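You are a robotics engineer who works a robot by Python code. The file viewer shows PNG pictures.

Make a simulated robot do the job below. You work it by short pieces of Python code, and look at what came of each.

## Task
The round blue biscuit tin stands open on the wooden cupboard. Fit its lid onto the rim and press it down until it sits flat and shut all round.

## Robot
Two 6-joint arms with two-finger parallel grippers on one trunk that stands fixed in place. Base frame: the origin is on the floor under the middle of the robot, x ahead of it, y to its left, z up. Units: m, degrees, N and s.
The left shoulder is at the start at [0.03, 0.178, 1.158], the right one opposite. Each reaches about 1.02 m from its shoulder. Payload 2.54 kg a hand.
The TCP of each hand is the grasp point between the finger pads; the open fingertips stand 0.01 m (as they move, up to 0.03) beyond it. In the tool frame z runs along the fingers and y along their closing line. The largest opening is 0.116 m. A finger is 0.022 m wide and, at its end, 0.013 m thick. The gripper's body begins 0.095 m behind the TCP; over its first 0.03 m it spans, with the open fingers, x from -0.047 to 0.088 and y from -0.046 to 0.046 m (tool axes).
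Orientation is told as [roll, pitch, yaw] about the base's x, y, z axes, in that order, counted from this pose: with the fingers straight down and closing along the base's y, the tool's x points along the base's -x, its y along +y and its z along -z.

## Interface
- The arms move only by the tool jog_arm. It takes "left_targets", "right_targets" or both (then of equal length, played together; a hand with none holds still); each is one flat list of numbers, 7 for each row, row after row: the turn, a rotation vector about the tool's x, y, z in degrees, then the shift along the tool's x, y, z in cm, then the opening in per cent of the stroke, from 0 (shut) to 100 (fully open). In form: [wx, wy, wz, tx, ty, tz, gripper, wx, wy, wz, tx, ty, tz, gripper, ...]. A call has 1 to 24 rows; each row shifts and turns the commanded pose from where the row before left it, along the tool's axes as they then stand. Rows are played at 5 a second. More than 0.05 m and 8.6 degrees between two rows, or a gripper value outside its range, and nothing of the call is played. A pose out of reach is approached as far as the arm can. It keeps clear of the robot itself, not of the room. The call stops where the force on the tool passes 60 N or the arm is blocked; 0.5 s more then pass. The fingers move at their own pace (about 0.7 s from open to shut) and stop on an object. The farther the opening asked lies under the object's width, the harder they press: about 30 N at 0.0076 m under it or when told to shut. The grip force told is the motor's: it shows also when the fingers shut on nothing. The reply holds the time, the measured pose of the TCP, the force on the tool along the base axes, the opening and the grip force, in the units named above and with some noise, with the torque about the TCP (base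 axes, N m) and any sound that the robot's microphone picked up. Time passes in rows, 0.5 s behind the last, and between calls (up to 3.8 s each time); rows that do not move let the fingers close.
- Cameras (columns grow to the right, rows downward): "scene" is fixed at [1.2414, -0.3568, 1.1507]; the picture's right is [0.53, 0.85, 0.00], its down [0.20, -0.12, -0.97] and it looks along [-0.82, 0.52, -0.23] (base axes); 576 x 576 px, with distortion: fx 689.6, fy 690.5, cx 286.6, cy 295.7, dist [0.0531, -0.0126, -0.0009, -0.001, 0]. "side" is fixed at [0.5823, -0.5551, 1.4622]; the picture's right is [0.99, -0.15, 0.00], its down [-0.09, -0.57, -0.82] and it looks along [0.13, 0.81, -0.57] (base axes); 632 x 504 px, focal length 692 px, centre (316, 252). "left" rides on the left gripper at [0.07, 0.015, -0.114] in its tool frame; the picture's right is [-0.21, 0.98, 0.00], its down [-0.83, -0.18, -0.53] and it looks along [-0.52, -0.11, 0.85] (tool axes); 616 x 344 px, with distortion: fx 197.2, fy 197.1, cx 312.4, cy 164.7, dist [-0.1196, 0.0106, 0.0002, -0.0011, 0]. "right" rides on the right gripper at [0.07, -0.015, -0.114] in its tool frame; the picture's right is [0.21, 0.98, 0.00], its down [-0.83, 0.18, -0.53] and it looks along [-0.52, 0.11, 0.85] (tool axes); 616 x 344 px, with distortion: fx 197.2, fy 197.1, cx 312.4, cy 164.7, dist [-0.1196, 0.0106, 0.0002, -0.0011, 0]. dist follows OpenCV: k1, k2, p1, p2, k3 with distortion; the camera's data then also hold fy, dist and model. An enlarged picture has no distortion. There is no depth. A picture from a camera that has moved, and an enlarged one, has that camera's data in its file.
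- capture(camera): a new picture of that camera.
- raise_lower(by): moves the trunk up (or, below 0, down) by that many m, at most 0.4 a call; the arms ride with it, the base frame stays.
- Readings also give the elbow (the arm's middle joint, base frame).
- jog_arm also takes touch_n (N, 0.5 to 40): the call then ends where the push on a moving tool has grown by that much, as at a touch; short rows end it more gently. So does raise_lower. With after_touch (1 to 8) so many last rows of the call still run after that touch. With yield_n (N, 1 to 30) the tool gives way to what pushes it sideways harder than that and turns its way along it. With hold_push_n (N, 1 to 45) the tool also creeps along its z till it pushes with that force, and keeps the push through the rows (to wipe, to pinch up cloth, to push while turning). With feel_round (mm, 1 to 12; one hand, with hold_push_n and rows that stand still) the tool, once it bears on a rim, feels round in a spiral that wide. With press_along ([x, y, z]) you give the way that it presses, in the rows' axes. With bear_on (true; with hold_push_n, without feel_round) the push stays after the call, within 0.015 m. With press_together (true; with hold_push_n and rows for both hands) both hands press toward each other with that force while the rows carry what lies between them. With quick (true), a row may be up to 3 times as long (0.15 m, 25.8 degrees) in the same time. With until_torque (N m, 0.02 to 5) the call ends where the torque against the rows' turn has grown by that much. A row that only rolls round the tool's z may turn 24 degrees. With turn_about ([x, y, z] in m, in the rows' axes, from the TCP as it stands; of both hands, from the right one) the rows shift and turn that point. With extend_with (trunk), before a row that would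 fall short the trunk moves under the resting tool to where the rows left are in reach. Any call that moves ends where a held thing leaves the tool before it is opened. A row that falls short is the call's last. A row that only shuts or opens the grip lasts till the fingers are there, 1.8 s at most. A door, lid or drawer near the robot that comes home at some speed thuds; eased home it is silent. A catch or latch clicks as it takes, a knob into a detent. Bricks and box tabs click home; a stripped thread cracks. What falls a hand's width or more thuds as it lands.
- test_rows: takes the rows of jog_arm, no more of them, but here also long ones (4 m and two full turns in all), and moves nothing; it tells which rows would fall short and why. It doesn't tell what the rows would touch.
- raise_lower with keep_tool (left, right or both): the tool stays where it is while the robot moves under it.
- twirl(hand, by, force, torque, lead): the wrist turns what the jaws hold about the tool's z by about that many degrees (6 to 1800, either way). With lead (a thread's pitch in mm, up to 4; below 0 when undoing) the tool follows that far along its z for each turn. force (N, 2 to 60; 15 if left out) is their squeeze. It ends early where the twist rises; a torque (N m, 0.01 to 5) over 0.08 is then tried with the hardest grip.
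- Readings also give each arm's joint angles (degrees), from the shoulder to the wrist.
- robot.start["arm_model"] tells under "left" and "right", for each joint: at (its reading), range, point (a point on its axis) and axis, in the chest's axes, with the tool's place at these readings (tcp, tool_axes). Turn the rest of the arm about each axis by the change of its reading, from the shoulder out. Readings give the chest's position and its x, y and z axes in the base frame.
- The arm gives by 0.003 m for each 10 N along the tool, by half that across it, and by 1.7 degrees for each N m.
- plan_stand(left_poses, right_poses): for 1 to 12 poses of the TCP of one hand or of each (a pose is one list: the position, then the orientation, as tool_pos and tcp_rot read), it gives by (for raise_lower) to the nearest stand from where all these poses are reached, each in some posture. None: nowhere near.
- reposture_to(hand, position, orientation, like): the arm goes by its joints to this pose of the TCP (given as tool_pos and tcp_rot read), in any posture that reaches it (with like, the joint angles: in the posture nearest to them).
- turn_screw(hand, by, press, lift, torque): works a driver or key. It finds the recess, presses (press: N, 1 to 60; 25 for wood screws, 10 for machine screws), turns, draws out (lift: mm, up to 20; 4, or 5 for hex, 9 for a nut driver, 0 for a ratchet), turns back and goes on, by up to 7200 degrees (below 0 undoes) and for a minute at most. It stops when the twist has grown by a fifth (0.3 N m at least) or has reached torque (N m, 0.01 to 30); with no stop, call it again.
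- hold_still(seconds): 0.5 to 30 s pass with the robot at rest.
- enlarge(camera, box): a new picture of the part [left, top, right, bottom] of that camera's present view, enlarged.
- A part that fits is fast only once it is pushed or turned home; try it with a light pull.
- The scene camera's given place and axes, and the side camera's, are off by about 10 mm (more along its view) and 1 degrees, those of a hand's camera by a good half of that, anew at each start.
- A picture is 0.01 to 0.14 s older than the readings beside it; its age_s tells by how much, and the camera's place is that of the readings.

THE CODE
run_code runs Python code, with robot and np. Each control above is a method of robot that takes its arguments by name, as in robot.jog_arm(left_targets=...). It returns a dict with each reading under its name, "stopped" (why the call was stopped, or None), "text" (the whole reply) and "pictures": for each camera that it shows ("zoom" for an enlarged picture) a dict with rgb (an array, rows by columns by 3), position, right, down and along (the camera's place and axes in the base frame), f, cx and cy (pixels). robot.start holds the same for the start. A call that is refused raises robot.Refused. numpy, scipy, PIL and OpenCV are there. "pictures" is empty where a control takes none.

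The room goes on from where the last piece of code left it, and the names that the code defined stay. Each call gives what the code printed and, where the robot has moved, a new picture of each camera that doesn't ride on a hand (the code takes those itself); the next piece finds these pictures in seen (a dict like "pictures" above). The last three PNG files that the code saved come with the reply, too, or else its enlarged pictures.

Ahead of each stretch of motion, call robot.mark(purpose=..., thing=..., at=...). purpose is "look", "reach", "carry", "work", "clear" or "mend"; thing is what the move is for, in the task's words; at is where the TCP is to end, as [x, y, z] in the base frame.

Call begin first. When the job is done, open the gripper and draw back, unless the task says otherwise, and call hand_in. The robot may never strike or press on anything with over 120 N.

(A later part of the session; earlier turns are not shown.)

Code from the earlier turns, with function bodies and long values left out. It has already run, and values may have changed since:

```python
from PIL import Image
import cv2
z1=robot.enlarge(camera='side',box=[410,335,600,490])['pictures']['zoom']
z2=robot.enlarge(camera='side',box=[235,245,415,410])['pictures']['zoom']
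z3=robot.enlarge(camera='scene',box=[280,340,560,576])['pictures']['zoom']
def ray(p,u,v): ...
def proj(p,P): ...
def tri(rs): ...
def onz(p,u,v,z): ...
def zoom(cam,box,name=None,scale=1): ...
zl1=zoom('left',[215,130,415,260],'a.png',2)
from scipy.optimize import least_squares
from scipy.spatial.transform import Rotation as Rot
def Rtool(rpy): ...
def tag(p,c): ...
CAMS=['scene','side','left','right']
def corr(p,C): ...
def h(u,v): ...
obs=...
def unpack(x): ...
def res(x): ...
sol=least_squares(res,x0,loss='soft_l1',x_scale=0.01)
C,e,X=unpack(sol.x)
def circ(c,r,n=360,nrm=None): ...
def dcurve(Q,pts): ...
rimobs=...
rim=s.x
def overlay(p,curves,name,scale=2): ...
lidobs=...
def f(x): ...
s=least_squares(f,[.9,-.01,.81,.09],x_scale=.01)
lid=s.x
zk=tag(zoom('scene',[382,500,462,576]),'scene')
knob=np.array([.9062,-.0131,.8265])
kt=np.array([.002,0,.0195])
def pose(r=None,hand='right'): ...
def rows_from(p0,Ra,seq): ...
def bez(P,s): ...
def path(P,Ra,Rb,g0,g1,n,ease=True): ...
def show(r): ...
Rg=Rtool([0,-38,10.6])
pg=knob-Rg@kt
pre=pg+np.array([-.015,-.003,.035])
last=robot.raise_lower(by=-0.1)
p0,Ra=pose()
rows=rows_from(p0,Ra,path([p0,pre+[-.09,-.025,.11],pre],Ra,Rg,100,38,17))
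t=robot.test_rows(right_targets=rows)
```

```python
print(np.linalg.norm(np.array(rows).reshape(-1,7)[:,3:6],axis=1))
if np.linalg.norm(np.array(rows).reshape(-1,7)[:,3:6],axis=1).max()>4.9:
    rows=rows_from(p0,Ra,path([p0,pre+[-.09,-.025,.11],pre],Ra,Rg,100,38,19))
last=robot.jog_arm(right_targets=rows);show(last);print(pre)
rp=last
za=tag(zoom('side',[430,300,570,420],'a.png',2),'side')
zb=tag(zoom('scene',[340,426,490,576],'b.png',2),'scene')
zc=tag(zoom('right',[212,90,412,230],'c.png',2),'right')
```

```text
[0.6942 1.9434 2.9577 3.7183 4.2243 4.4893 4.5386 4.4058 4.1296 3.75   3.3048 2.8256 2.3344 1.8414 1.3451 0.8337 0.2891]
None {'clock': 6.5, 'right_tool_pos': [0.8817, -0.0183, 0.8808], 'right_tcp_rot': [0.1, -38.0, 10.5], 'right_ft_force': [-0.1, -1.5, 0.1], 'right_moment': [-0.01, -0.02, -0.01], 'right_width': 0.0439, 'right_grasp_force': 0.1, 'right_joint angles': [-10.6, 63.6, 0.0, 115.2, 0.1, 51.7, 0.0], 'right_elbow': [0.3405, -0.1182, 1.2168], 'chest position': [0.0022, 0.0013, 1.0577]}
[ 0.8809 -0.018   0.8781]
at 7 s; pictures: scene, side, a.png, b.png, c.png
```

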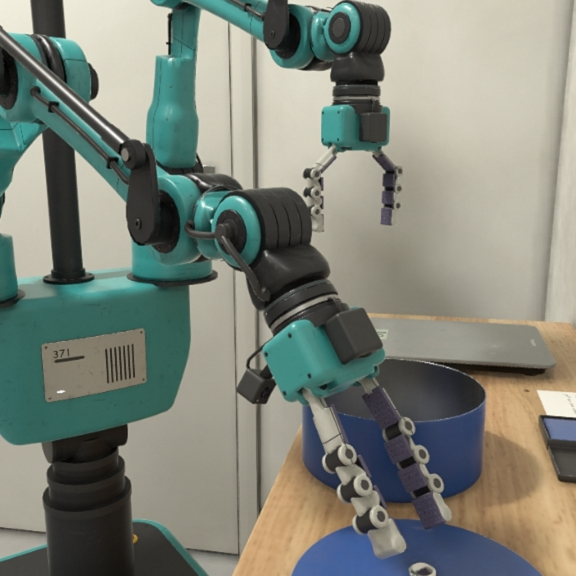

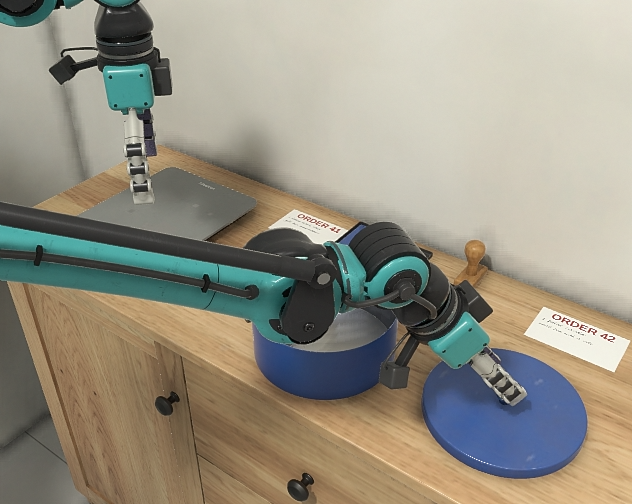

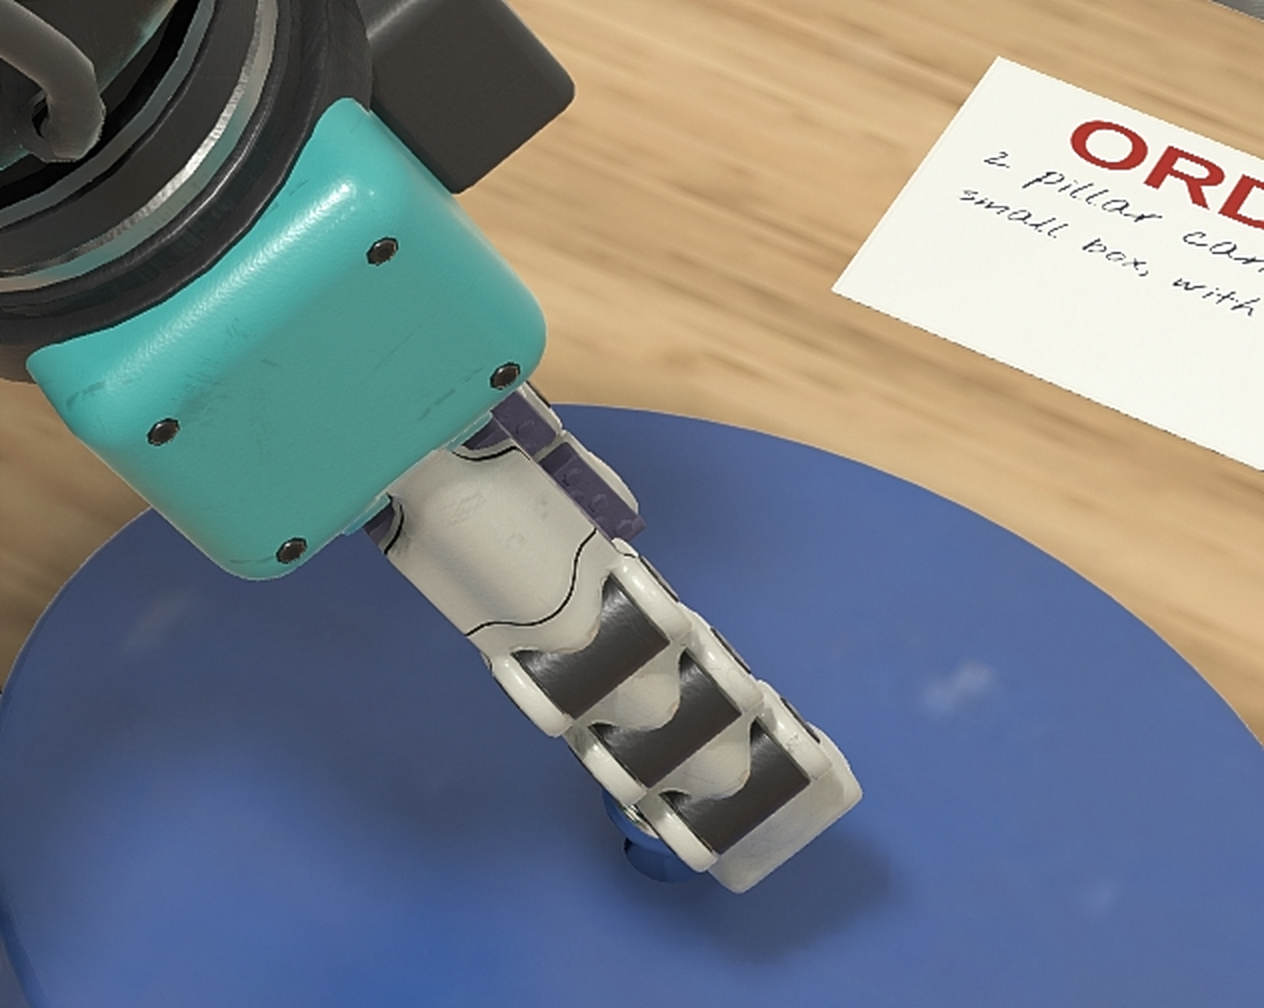

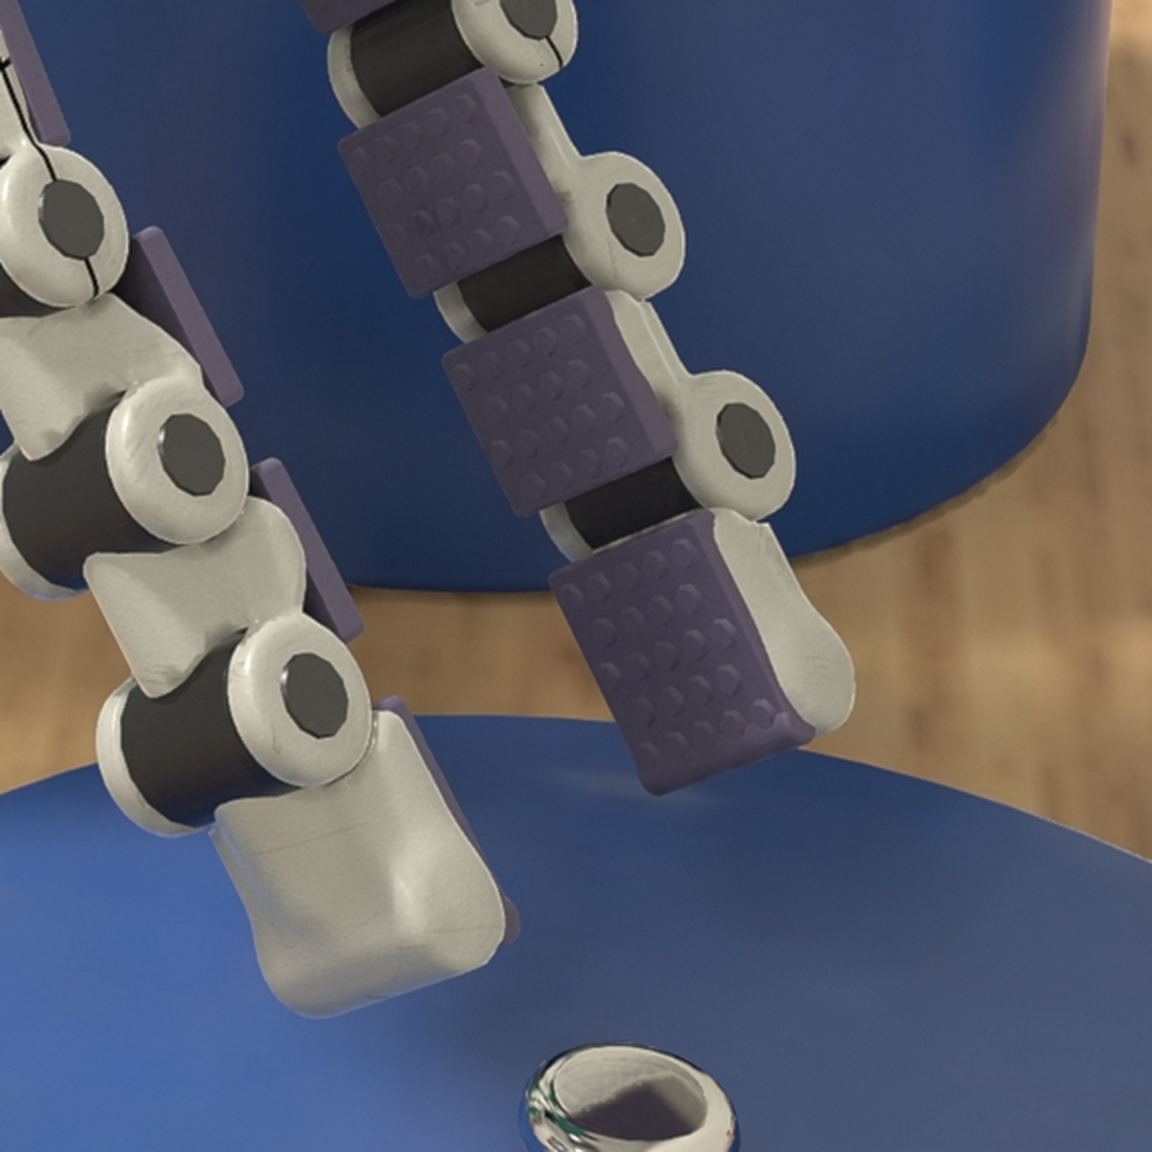

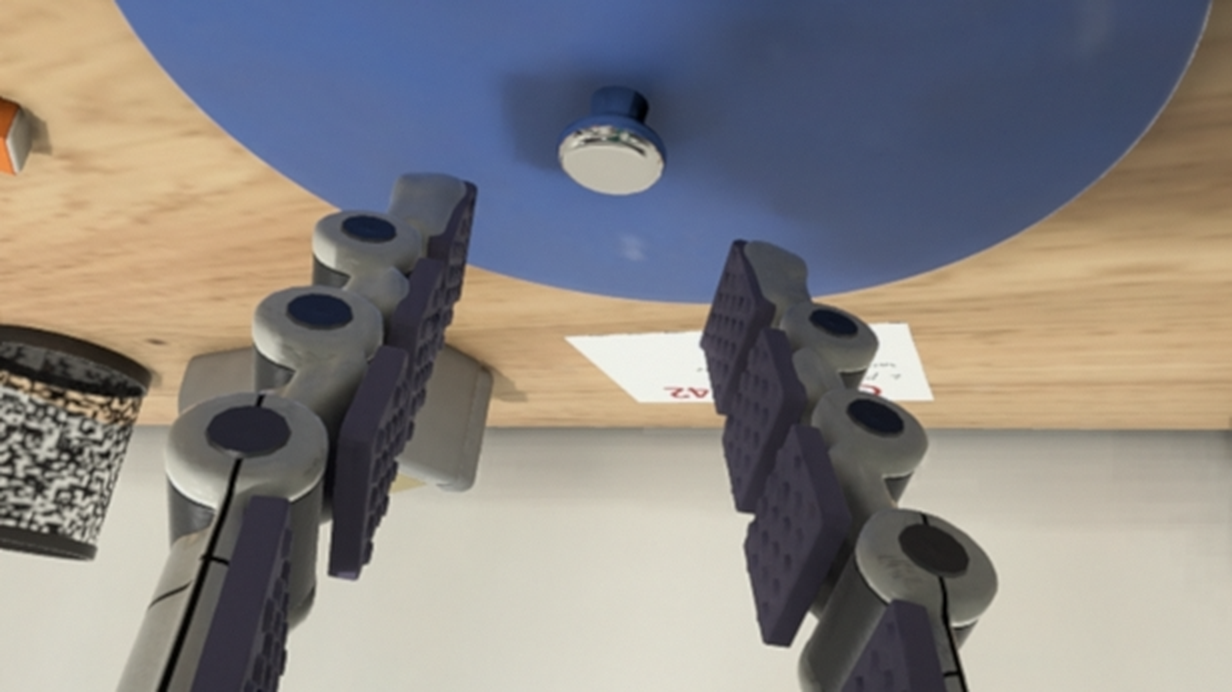

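```python
obs['knob']+=[(zc,h(611,169)),(zb,h(629,1093))]
obs['t_42d'].append((zc,h(565,336)));obs['t_42a'].append((zc,h(906,323)));obs['t_42c'].append((zc,h(639,401)));obs['t_42b'].append((zc,h(933,400)))
p1,R1=pose(rp)
fobs2=[(1,1,zb,h(652,797)),(-1,1,zb,h(806,742)),(-1,1,za,h(647,528)),(1,1,zc,h(735,240)),(-1,1,zc,h(699,343)),(1,-1,zc,h(477,183))]
def res2(x):
    r=list(res(x[:-2]));C,e,X=unpack(x[:-2])
    for sx,sy,p,uv in fobs2:
        P=p1+R1@np.array([sx*e[1],sy*x[-2],x[-1]]);d=np.linalg.norm(P-p['position'])
        r+=list((proj(corr(p,C),P)[0]-uv)/(p['f']*0.0006/d))
    r+=[(x[-1]-.028)/.003]
    return np.array(r)
sol2=least_squares(res2,np.r_[sol.x,.023,.027],loss='soft_l1',x_scale=0.01)
C,e,X=unpack(sol2.x[:-2])
for c in CAMS: print(c,C[c][:3]*1000,np.degrees(C[c][3:]))
print(e,sol2.x[-2:],X[0],np.round(sol2.fun[-13:],1),np.round(sol2.fun[24:38],1),np.abs(sol2.fun).max())
print('knob top in tool',R1.T@(X[0]-p1))
def f(x): return np.concatenate([dcurve(proj(corr(p,C),circ(x[:3],x[3])),np.array(q,float)) for p,q in rimobs])
rim=least_squares(f,rim,x_scale=.01).x
def f(x): return np.concatenate([dcurve(proj(corr(p,C),circ(x[:3],x[3])),np.array(q,float)) for p,q in lidobs])
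lid=least_squares(f,lid,x_scale=.01).x
print(rim,lid)
zd=tag(zoom('right',[282,100,342,134]),'right')
K=X[0]
overlay(zd,[circ(K,.008,40),circ(K-[0,0,.004],.0105,40),circ([*K[:2],lid[2]],.006,40),circ([*K[:2],lid[2]+.003],.006,40)],'a.png')
```

```text
scene [-0.294   0.3284 11.9833] [0.5389 1.1223 0.2321]
side [ 3.8876 -0.367  -9.507 ] [-0.312  -0.0633  0.1816]
left [-1.7089  1.3023  0.0552] [-0.206   0.1544 -0.0878]
right [ 3.2043  0.5678 -6.5285] [-0.8446  0.4664 -0.3103]
[0.803  0.0109 0.0593 0.0077] [0.0227 0.0282] [ 0.904  -0.0135  0.8353] [-0.2 -0.3 -0.5 -0.1  0.4 -0.3 -0.1 -1.1  0.5 -0.7 -0.1 -0.4  0.1] [-0.8 -0.3 -0.4  0.1  0.3  1.8  0.8  1.9 -0.4  0.3 -0.5 -0.2  0.6  0.1] 2.1937997226551933
knob top in tool [0.0101 0.0006 0.0498]
[0.704  0.1351 0.8865 0.0972] [ 0.9041 -0.0128  0.8165  0.0987]
at 7 s; pictures: a.png
```

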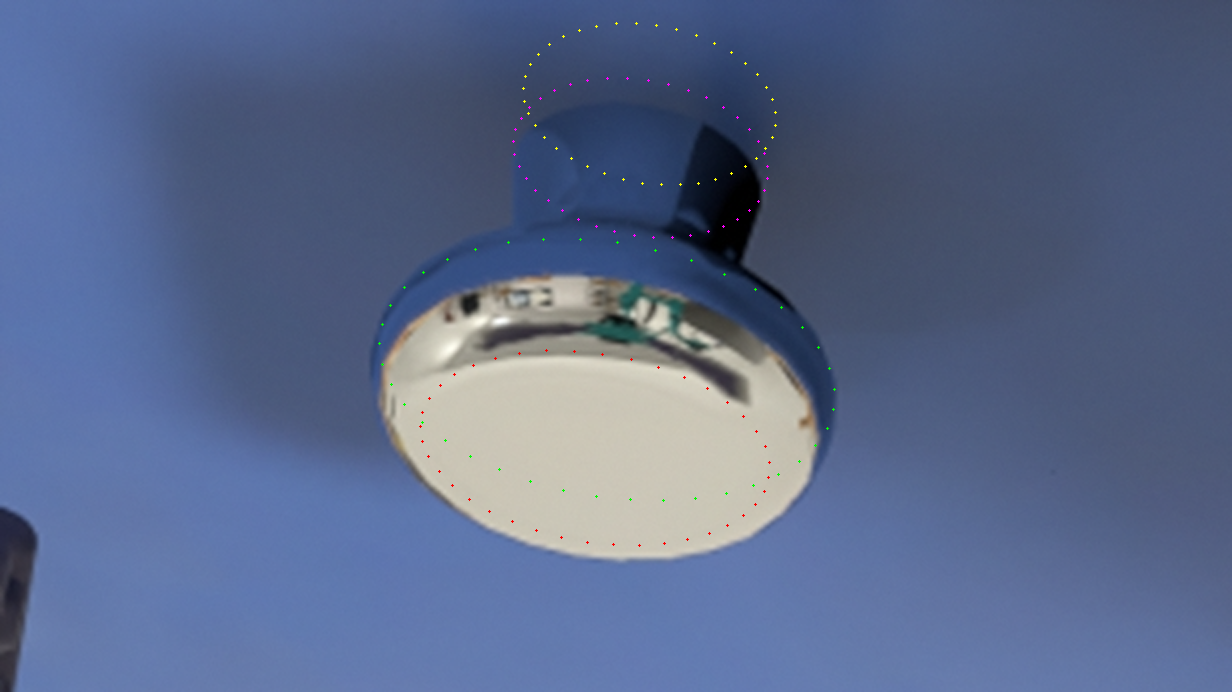

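```python
stem=[(zd,[h(615,102),h(540,122),h(700,122),h(760,190),h(514,165)]),(z1,[h(631,455),h(596,433),h(610,449),h(650,452)]),(z3,[(291,574),(277,567),(306,568)])]
def f(x): return np.concatenate([dcurve(proj(corr(p,C),circ(x[:3],x[3])),np.array(q,float)) for p,q in stem])
s=least_squares(f,[.904,-.0135,.82,.006],x_scale=.01);print(s.x,np.round(s.fun,1))
zq=tag(zoom('scene',[382,500,462,576]),'scene')
overlay(z1,[circ(K,.008,30),circ(s.x[:3],s.x[3],30),circ([*lid[:2],e[0]],.0998,90),circ(lid[:3],lid[3],90)],'a.png')
r1=tag(robot.capture(camera='right')['pictures']['right'],'right')
overlay(r1,[circ(lid[:3],lid[3],90),circ(rim[:3],rim[3],90),circ([*rim[:2],e[0]],rim[3],90)],'b.png')
```

```text
[ 0.9042 -0.0135  0.8205  0.0058] [ 0.1 -0.2 -0.3  0.3 -0.1  0.  -0.3  0.   0.9  0.6  0.4 -0.9]
at 7 s; pictures: a.png, b.png
```

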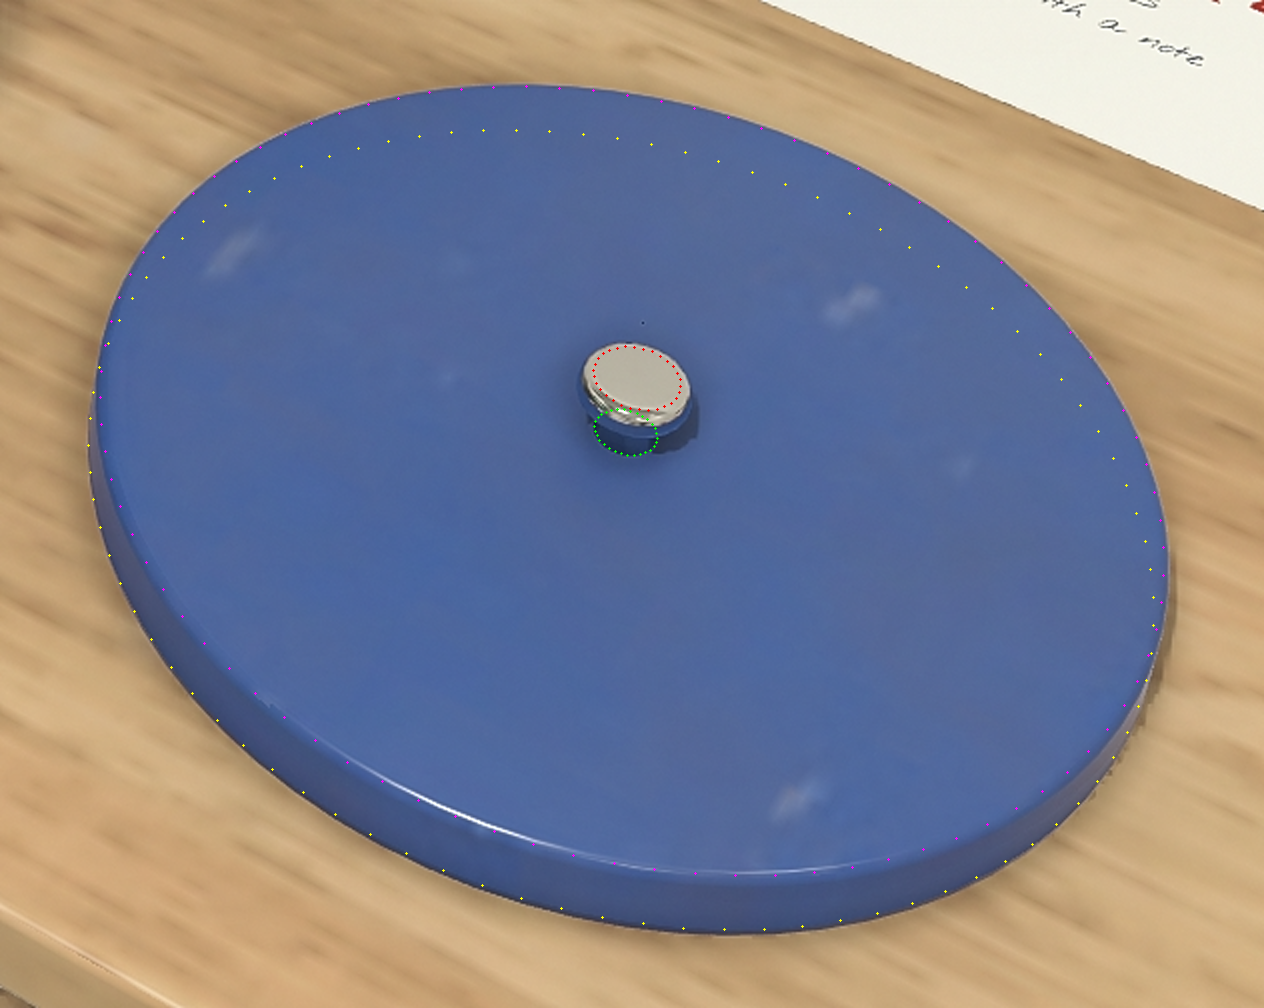

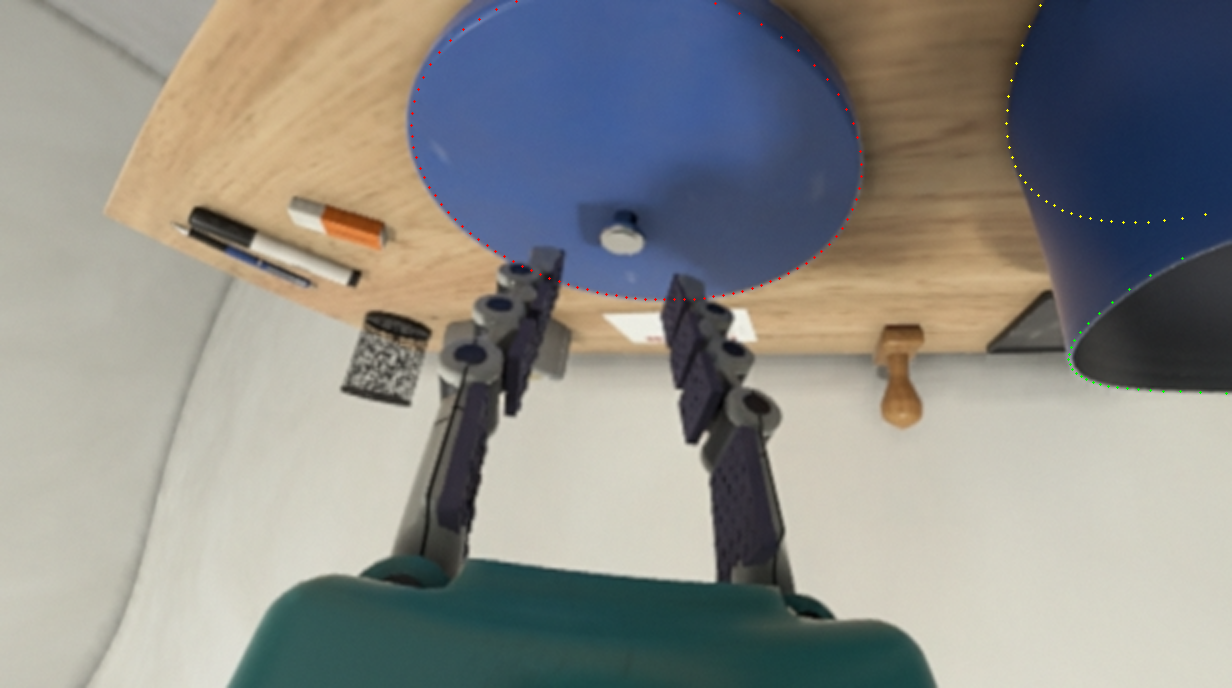

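```python
knob=np.array([.9041,-.0135,.831]);kt=np.array([.0045,0,.0222])
p0,Ra=pose();pg=knob-Ra@kt
robot.mark(purpose='reach',thing='lid of the biscuit tin',at=[float(a) for a in pg])
rows=rows_from(p0,Ra,path([p0,pg+[-.002,0,.012],pg],Ra,Ra,38,30,6))
print(robot.test_rows(right_targets=rows)['text'])
last=robot.jog_arm(right_targets=rows,touch_n=6);show(last);print(pg)
zb=tag(zoom('scene',[360,456,480,576],'b.png',1.5),'scene')
zc=tag(zoom('right',[262,110,362,170],'c.png',2),'right')
p,R=pose()
print(proj(corr(zc,C),K)*2, R.T@(knob-p))
```

```text
every row is in reach
None {'clock': 8.3, 'right_tool_pos': [0.8924, -0.0155, 0.8513], 'right_tcp_rot': [0.0, -37.8, 10.5], 'right_ft_force': [-0.3, -0.7, 0.9], 'right_moment': [0.02, -0.01, -0.01], 'right_width': 0.035, 'right_grasp_force': 0.0, 'right_joint angles': [-10.7, 68.5, 0.0, 115.3, -0.1, 51.9, 0.2], 'right_elbow': [0.3559, -0.1137, 1.187], 'chest position': [0.0024, 0.0013, 1.0577]}
[ 0.8942 -0.0154  0.8513]
[[559.2774 424.0734]] [ 0.0031 -0.0002  0.0233]
at 8 s; pictures: scene, side, b.png, c.png
```

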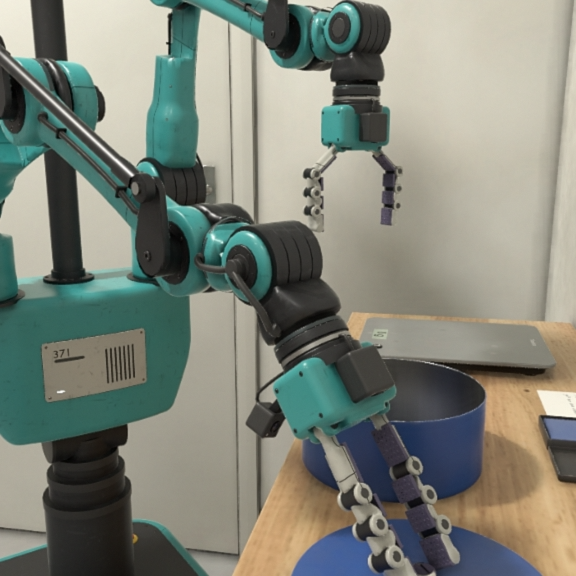

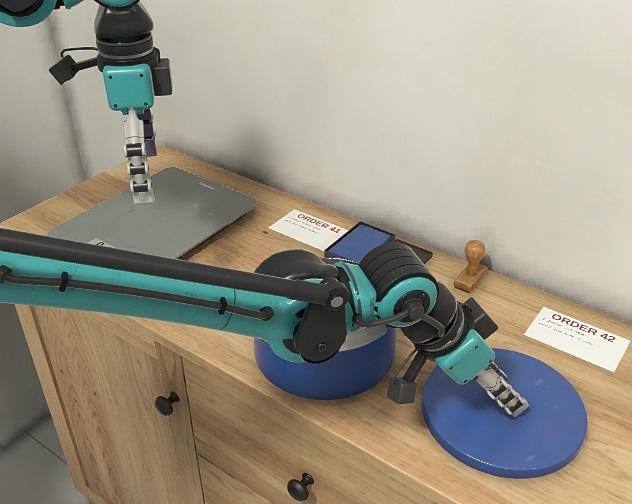

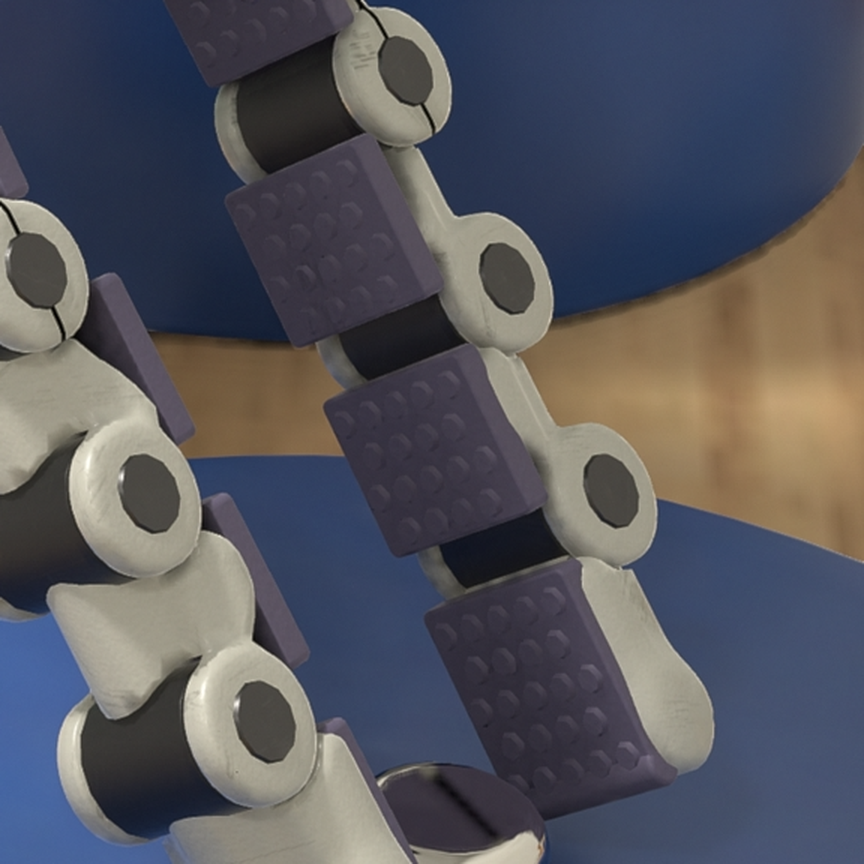

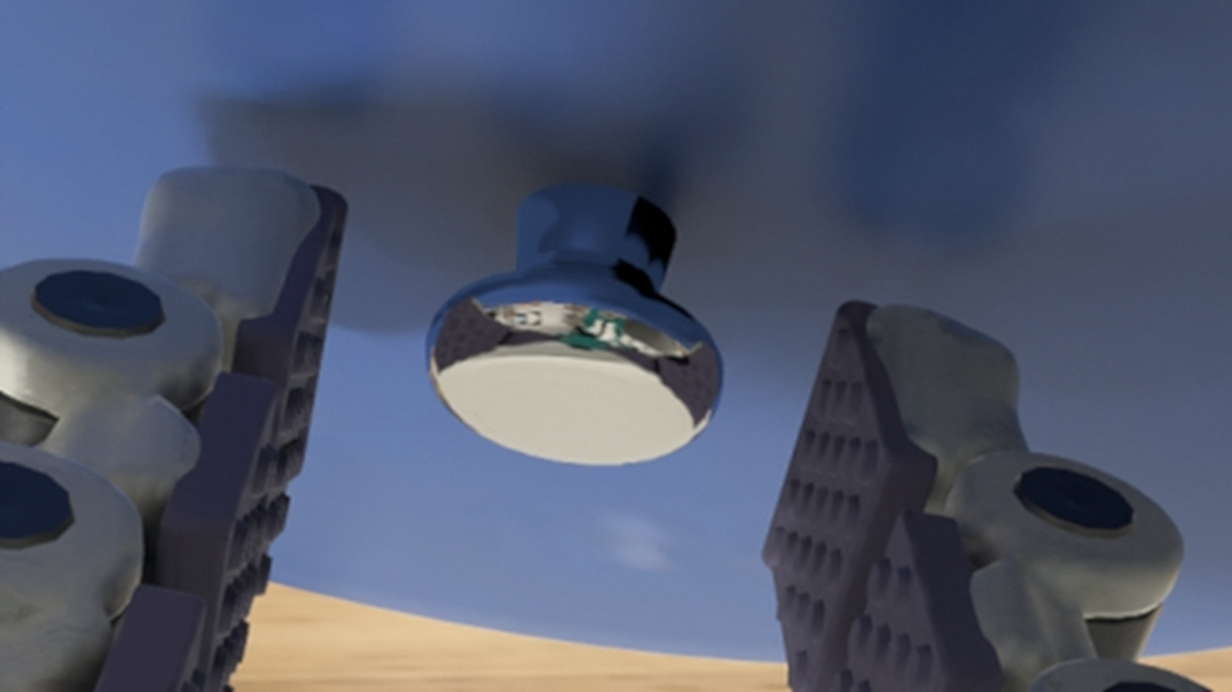

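```python
def hs(u,v,s): return ((u+.5)/s-.5,(v+.5)/s-.5)
Kt,er=tri([ray(corr(zc,C),*h(570,408)),ray(corr(zb,C),*hs(458,808,1.5))]);print(Kt,er,R.T@(Kt-[0,0,.0043]-p))
F,er=tri([ray(corr(zc,C),*h(762,555)),ray(corr(zb,C),*hs(670,783,1.5))]);print(F,er,R.T@(F-p))
print('low corner z',(F+R@[.022,0,0])[2],'lid',Kt[2]-.0148)
```

```text
[ 0.9039 -0.0125  0.8344] [np.float64(0.00071204720421845), np.float64(0.000712047204218455)] [0.0036 0.0009 0.024 ]
[0.9148 0.0074 0.8364] [np.float64(0.00031484266022825826), np.float64(0.0003148426602280649)] [-0.0115  0.0185  0.0278]
low corner z 0.8229372658444011 lid 0.8196350013111394
at 8 s; pictures: none, as the robot has not moved
```

```python
robot.mark(purpose='reach',thing='lid of the biscuit tin',at=[float(a) for a in p+R@[0,.0003,.0028]])
last=robot.jog_arm(right_targets=[0,0,0,0,0.03,0.28,27, 0,0,0,0,0,0,22, 0,0,0,0,0,0,0]);show(last)
zb=tag(zoom('scene',[360,456,480,576],'b.png',1.5),'scene')
zc=tag(zoom('right',[262,110,362,170],'c.png',2),'right')
rg=tag(robot.capture(camera='right')['pictures']['right'],'right');rgrip=last
overlay(rg,[circ(lid[:3],lid[3],90)],'a.png')
```

```text
None {'clock': 9.6, 'right_tool_pos': [0.8944, -0.0141, 0.8485], 'right_tcp_rot': [-0.3, -38.1, 10.7], 'right_ft_force': [-0.7, 0.0, -0.6], 'right_mean force': [0.14, -0.57, 1.26], 'right_moment': [0.02, 0.03, 0.08], 'right_width': 0.0207, 'right_grasp_force': 29.1, 'right_joint angles': [-10.8, 69.0, 0.0, 115.3, -0.5, 51.8, 0.3], 'right_elbow': [0.3565, -0.1151, 1.1855], 'chest position': [0.0023, 0.0014, 1.0577]}
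at 10 s; pictures: scene, side, b.png, c.png, a.png
```

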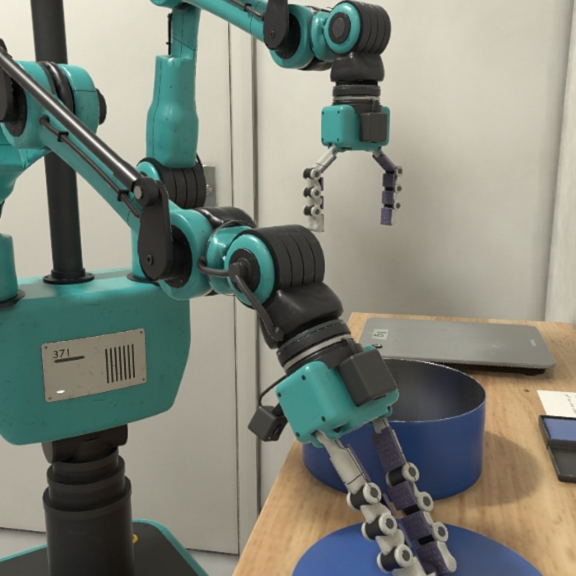

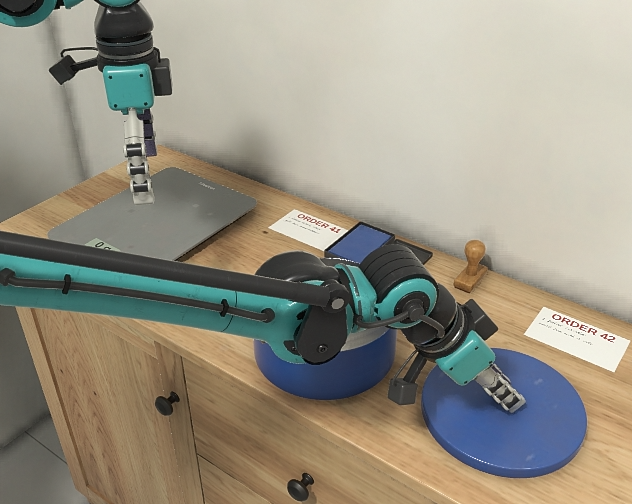

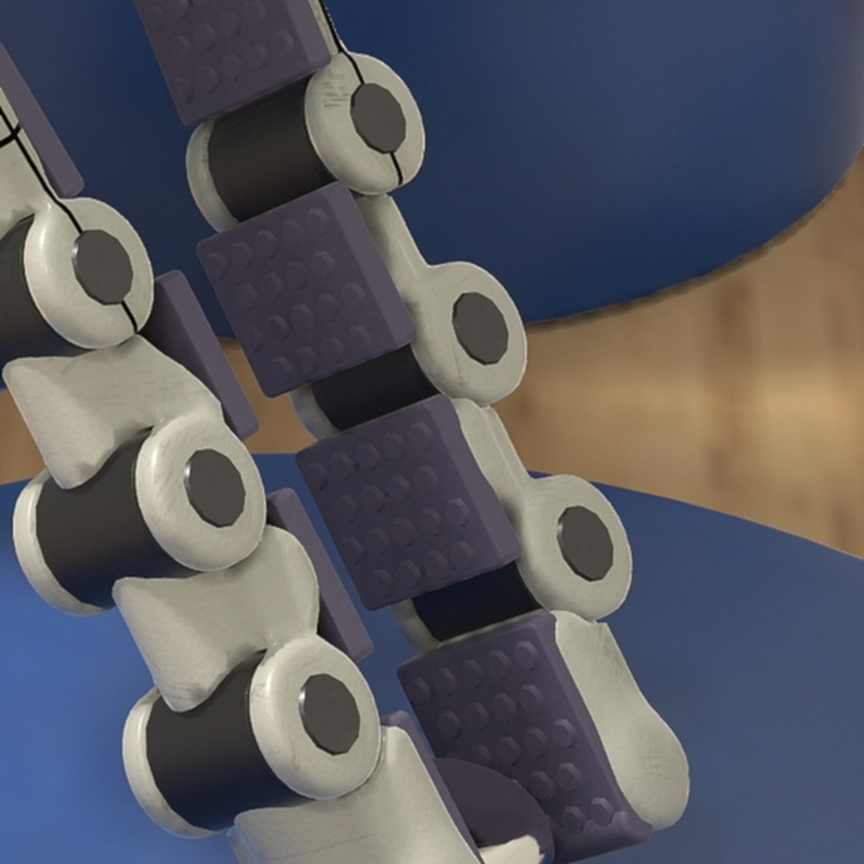

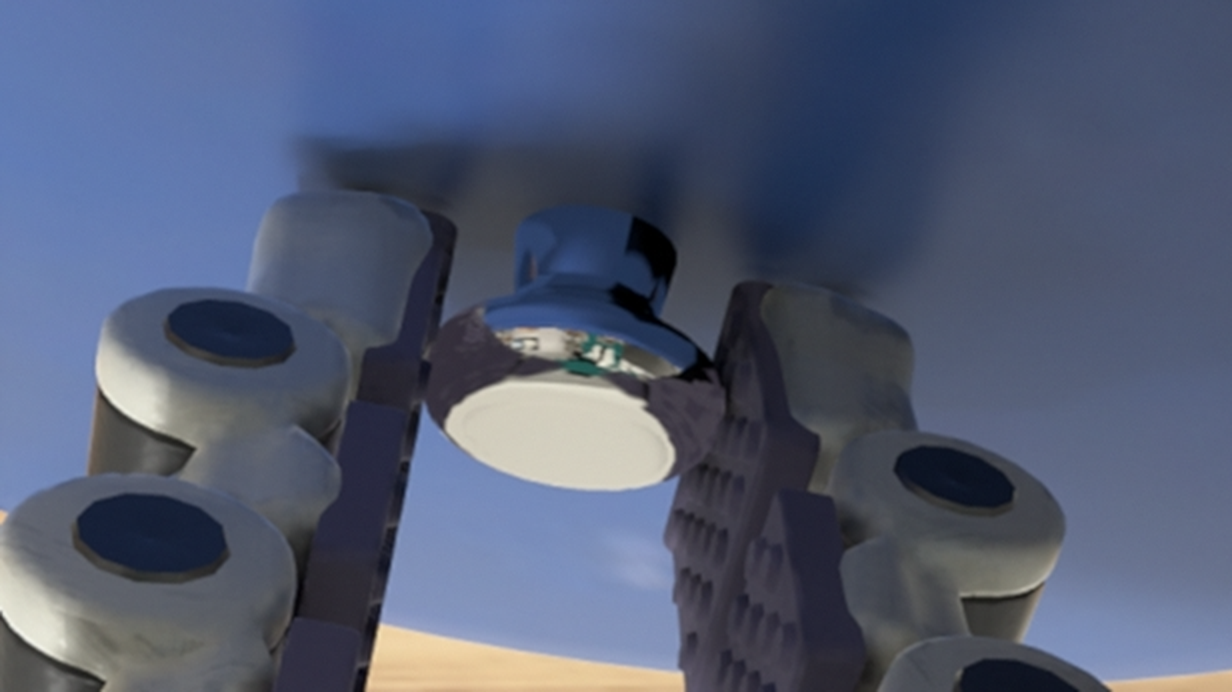

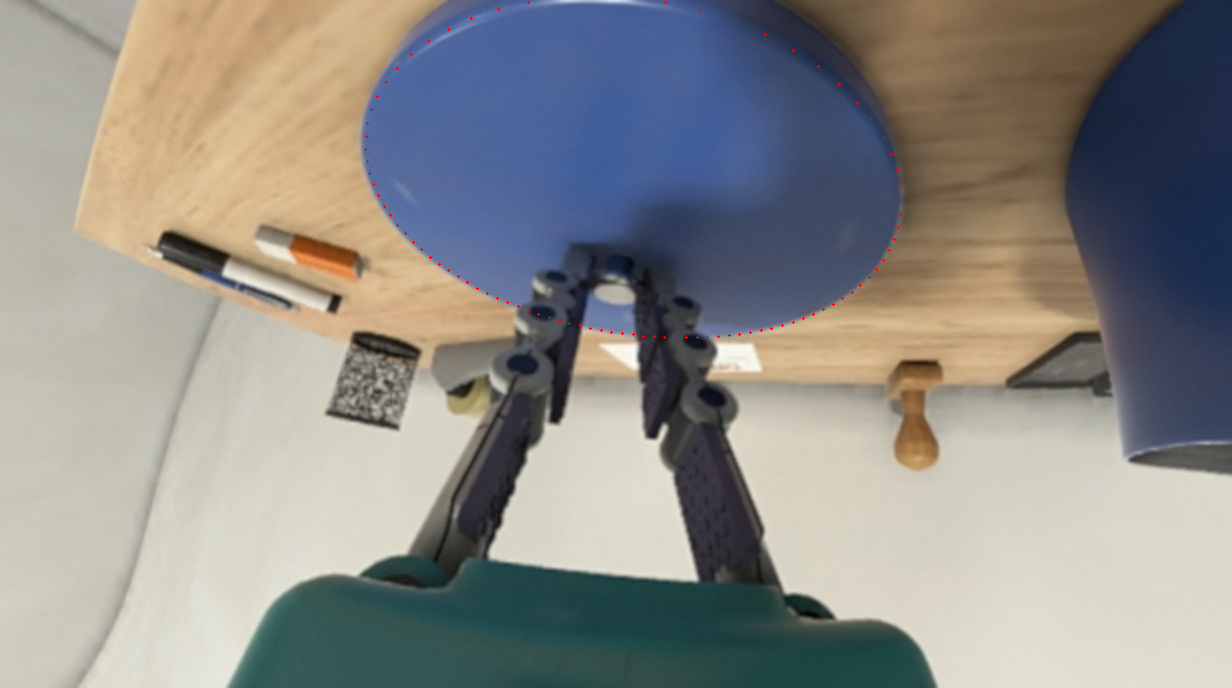

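```python
p0,Ra=pose()
lidc0=np.array([.9041,-.0128,e[0]])
lt=Ra.T@(lidc0-p0);ln=Ra.T@np.array([0,0,1.])
Rb=Rot.from_euler('z',14.2,degrees=True).as_matrix()@Ra
goal=np.array([rim[0],rim[1],rim[2]+.02])
seq=path([lidc0,lidc0+[-.003,0,.15],lidc0+[-.03,.02,.15],goal+[.03,-.02,.025],goal],Ra,Rb,0,0,18)
for c,_,_ in seq: print(np.round([np.linalg.norm(c[:2]-rim[:2])-.198,c[2]-rim[2]],3),end=' ')
seq=[(c-R@lt,R,g) for c,R,g in seq]
rows=rows_from(p0,Ra,seq)
t=robot.test_rows(right_targets=rows)['text'];print(t)
if 'every row' in t:
    robot.mark(purpose='carry',thing='lid of the biscuit tin',at=[float(a) for a in seq[-1][0]])
    last=robot.jog_arm(right_targets=rows);show(last);print(seq[-1][0])
    za=tag(zoom('side',[235,225,415,410],'a.png',2),'side')
    zb=tag(zoom('scene',[285,295,505,515],'b.png',2),'scene')
    rh=tag(robot.capture(camera='right')['pictures']['right'],'right')
    p,R=pose();c=p+R@lt
    overlay(rh,[circ(c+[0,0,lid[2]-e[0]],lid[3],90),circ(rim[:3],rim[3],90)],'c.png')
```

```text
[ 0.051 -0.078] [ 0.05  -0.064] [ 0.049 -0.044] [ 0.046 -0.021] [0.04  0.001] [0.03 0.02] [0.015 0.035] [-0.006  0.044] [-0.032  0.049] [-0.061  0.049] [-0.092  0.047] [-0.122  0.043] [-0.148  0.037] [-0.169  0.032] [-0.183  0.027] [-0.192  0.023] [-0.197  0.021] [-0.198  0.02 ] every row is in reach
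None {'clock': 13.5, 'right_tool_pos': [0.695, 0.1293, 0.9527], 'right_tcp_rot': [-0.1, -38.3, 24.8], 'right_ft_force': [-1.1, 0.0, -1.3], 'right_moment': [-0.01, 0.0, 0.01], 'right_width': 0.0207, 'right_grasp_force': 28.7, 'right_joint angles': [-24.9, 37.3, 0.0, 125.9, -0.3, 51.7, 0.3], 'right_elbow': [0.2257, -0.0846, 1.3421], 'chest position': [0.0038, 0.0023, 1.0569]}
[0.6949 0.1314 0.952 ]
at 13 s; pictures: scene, side, a.png, b.png, c.png
```

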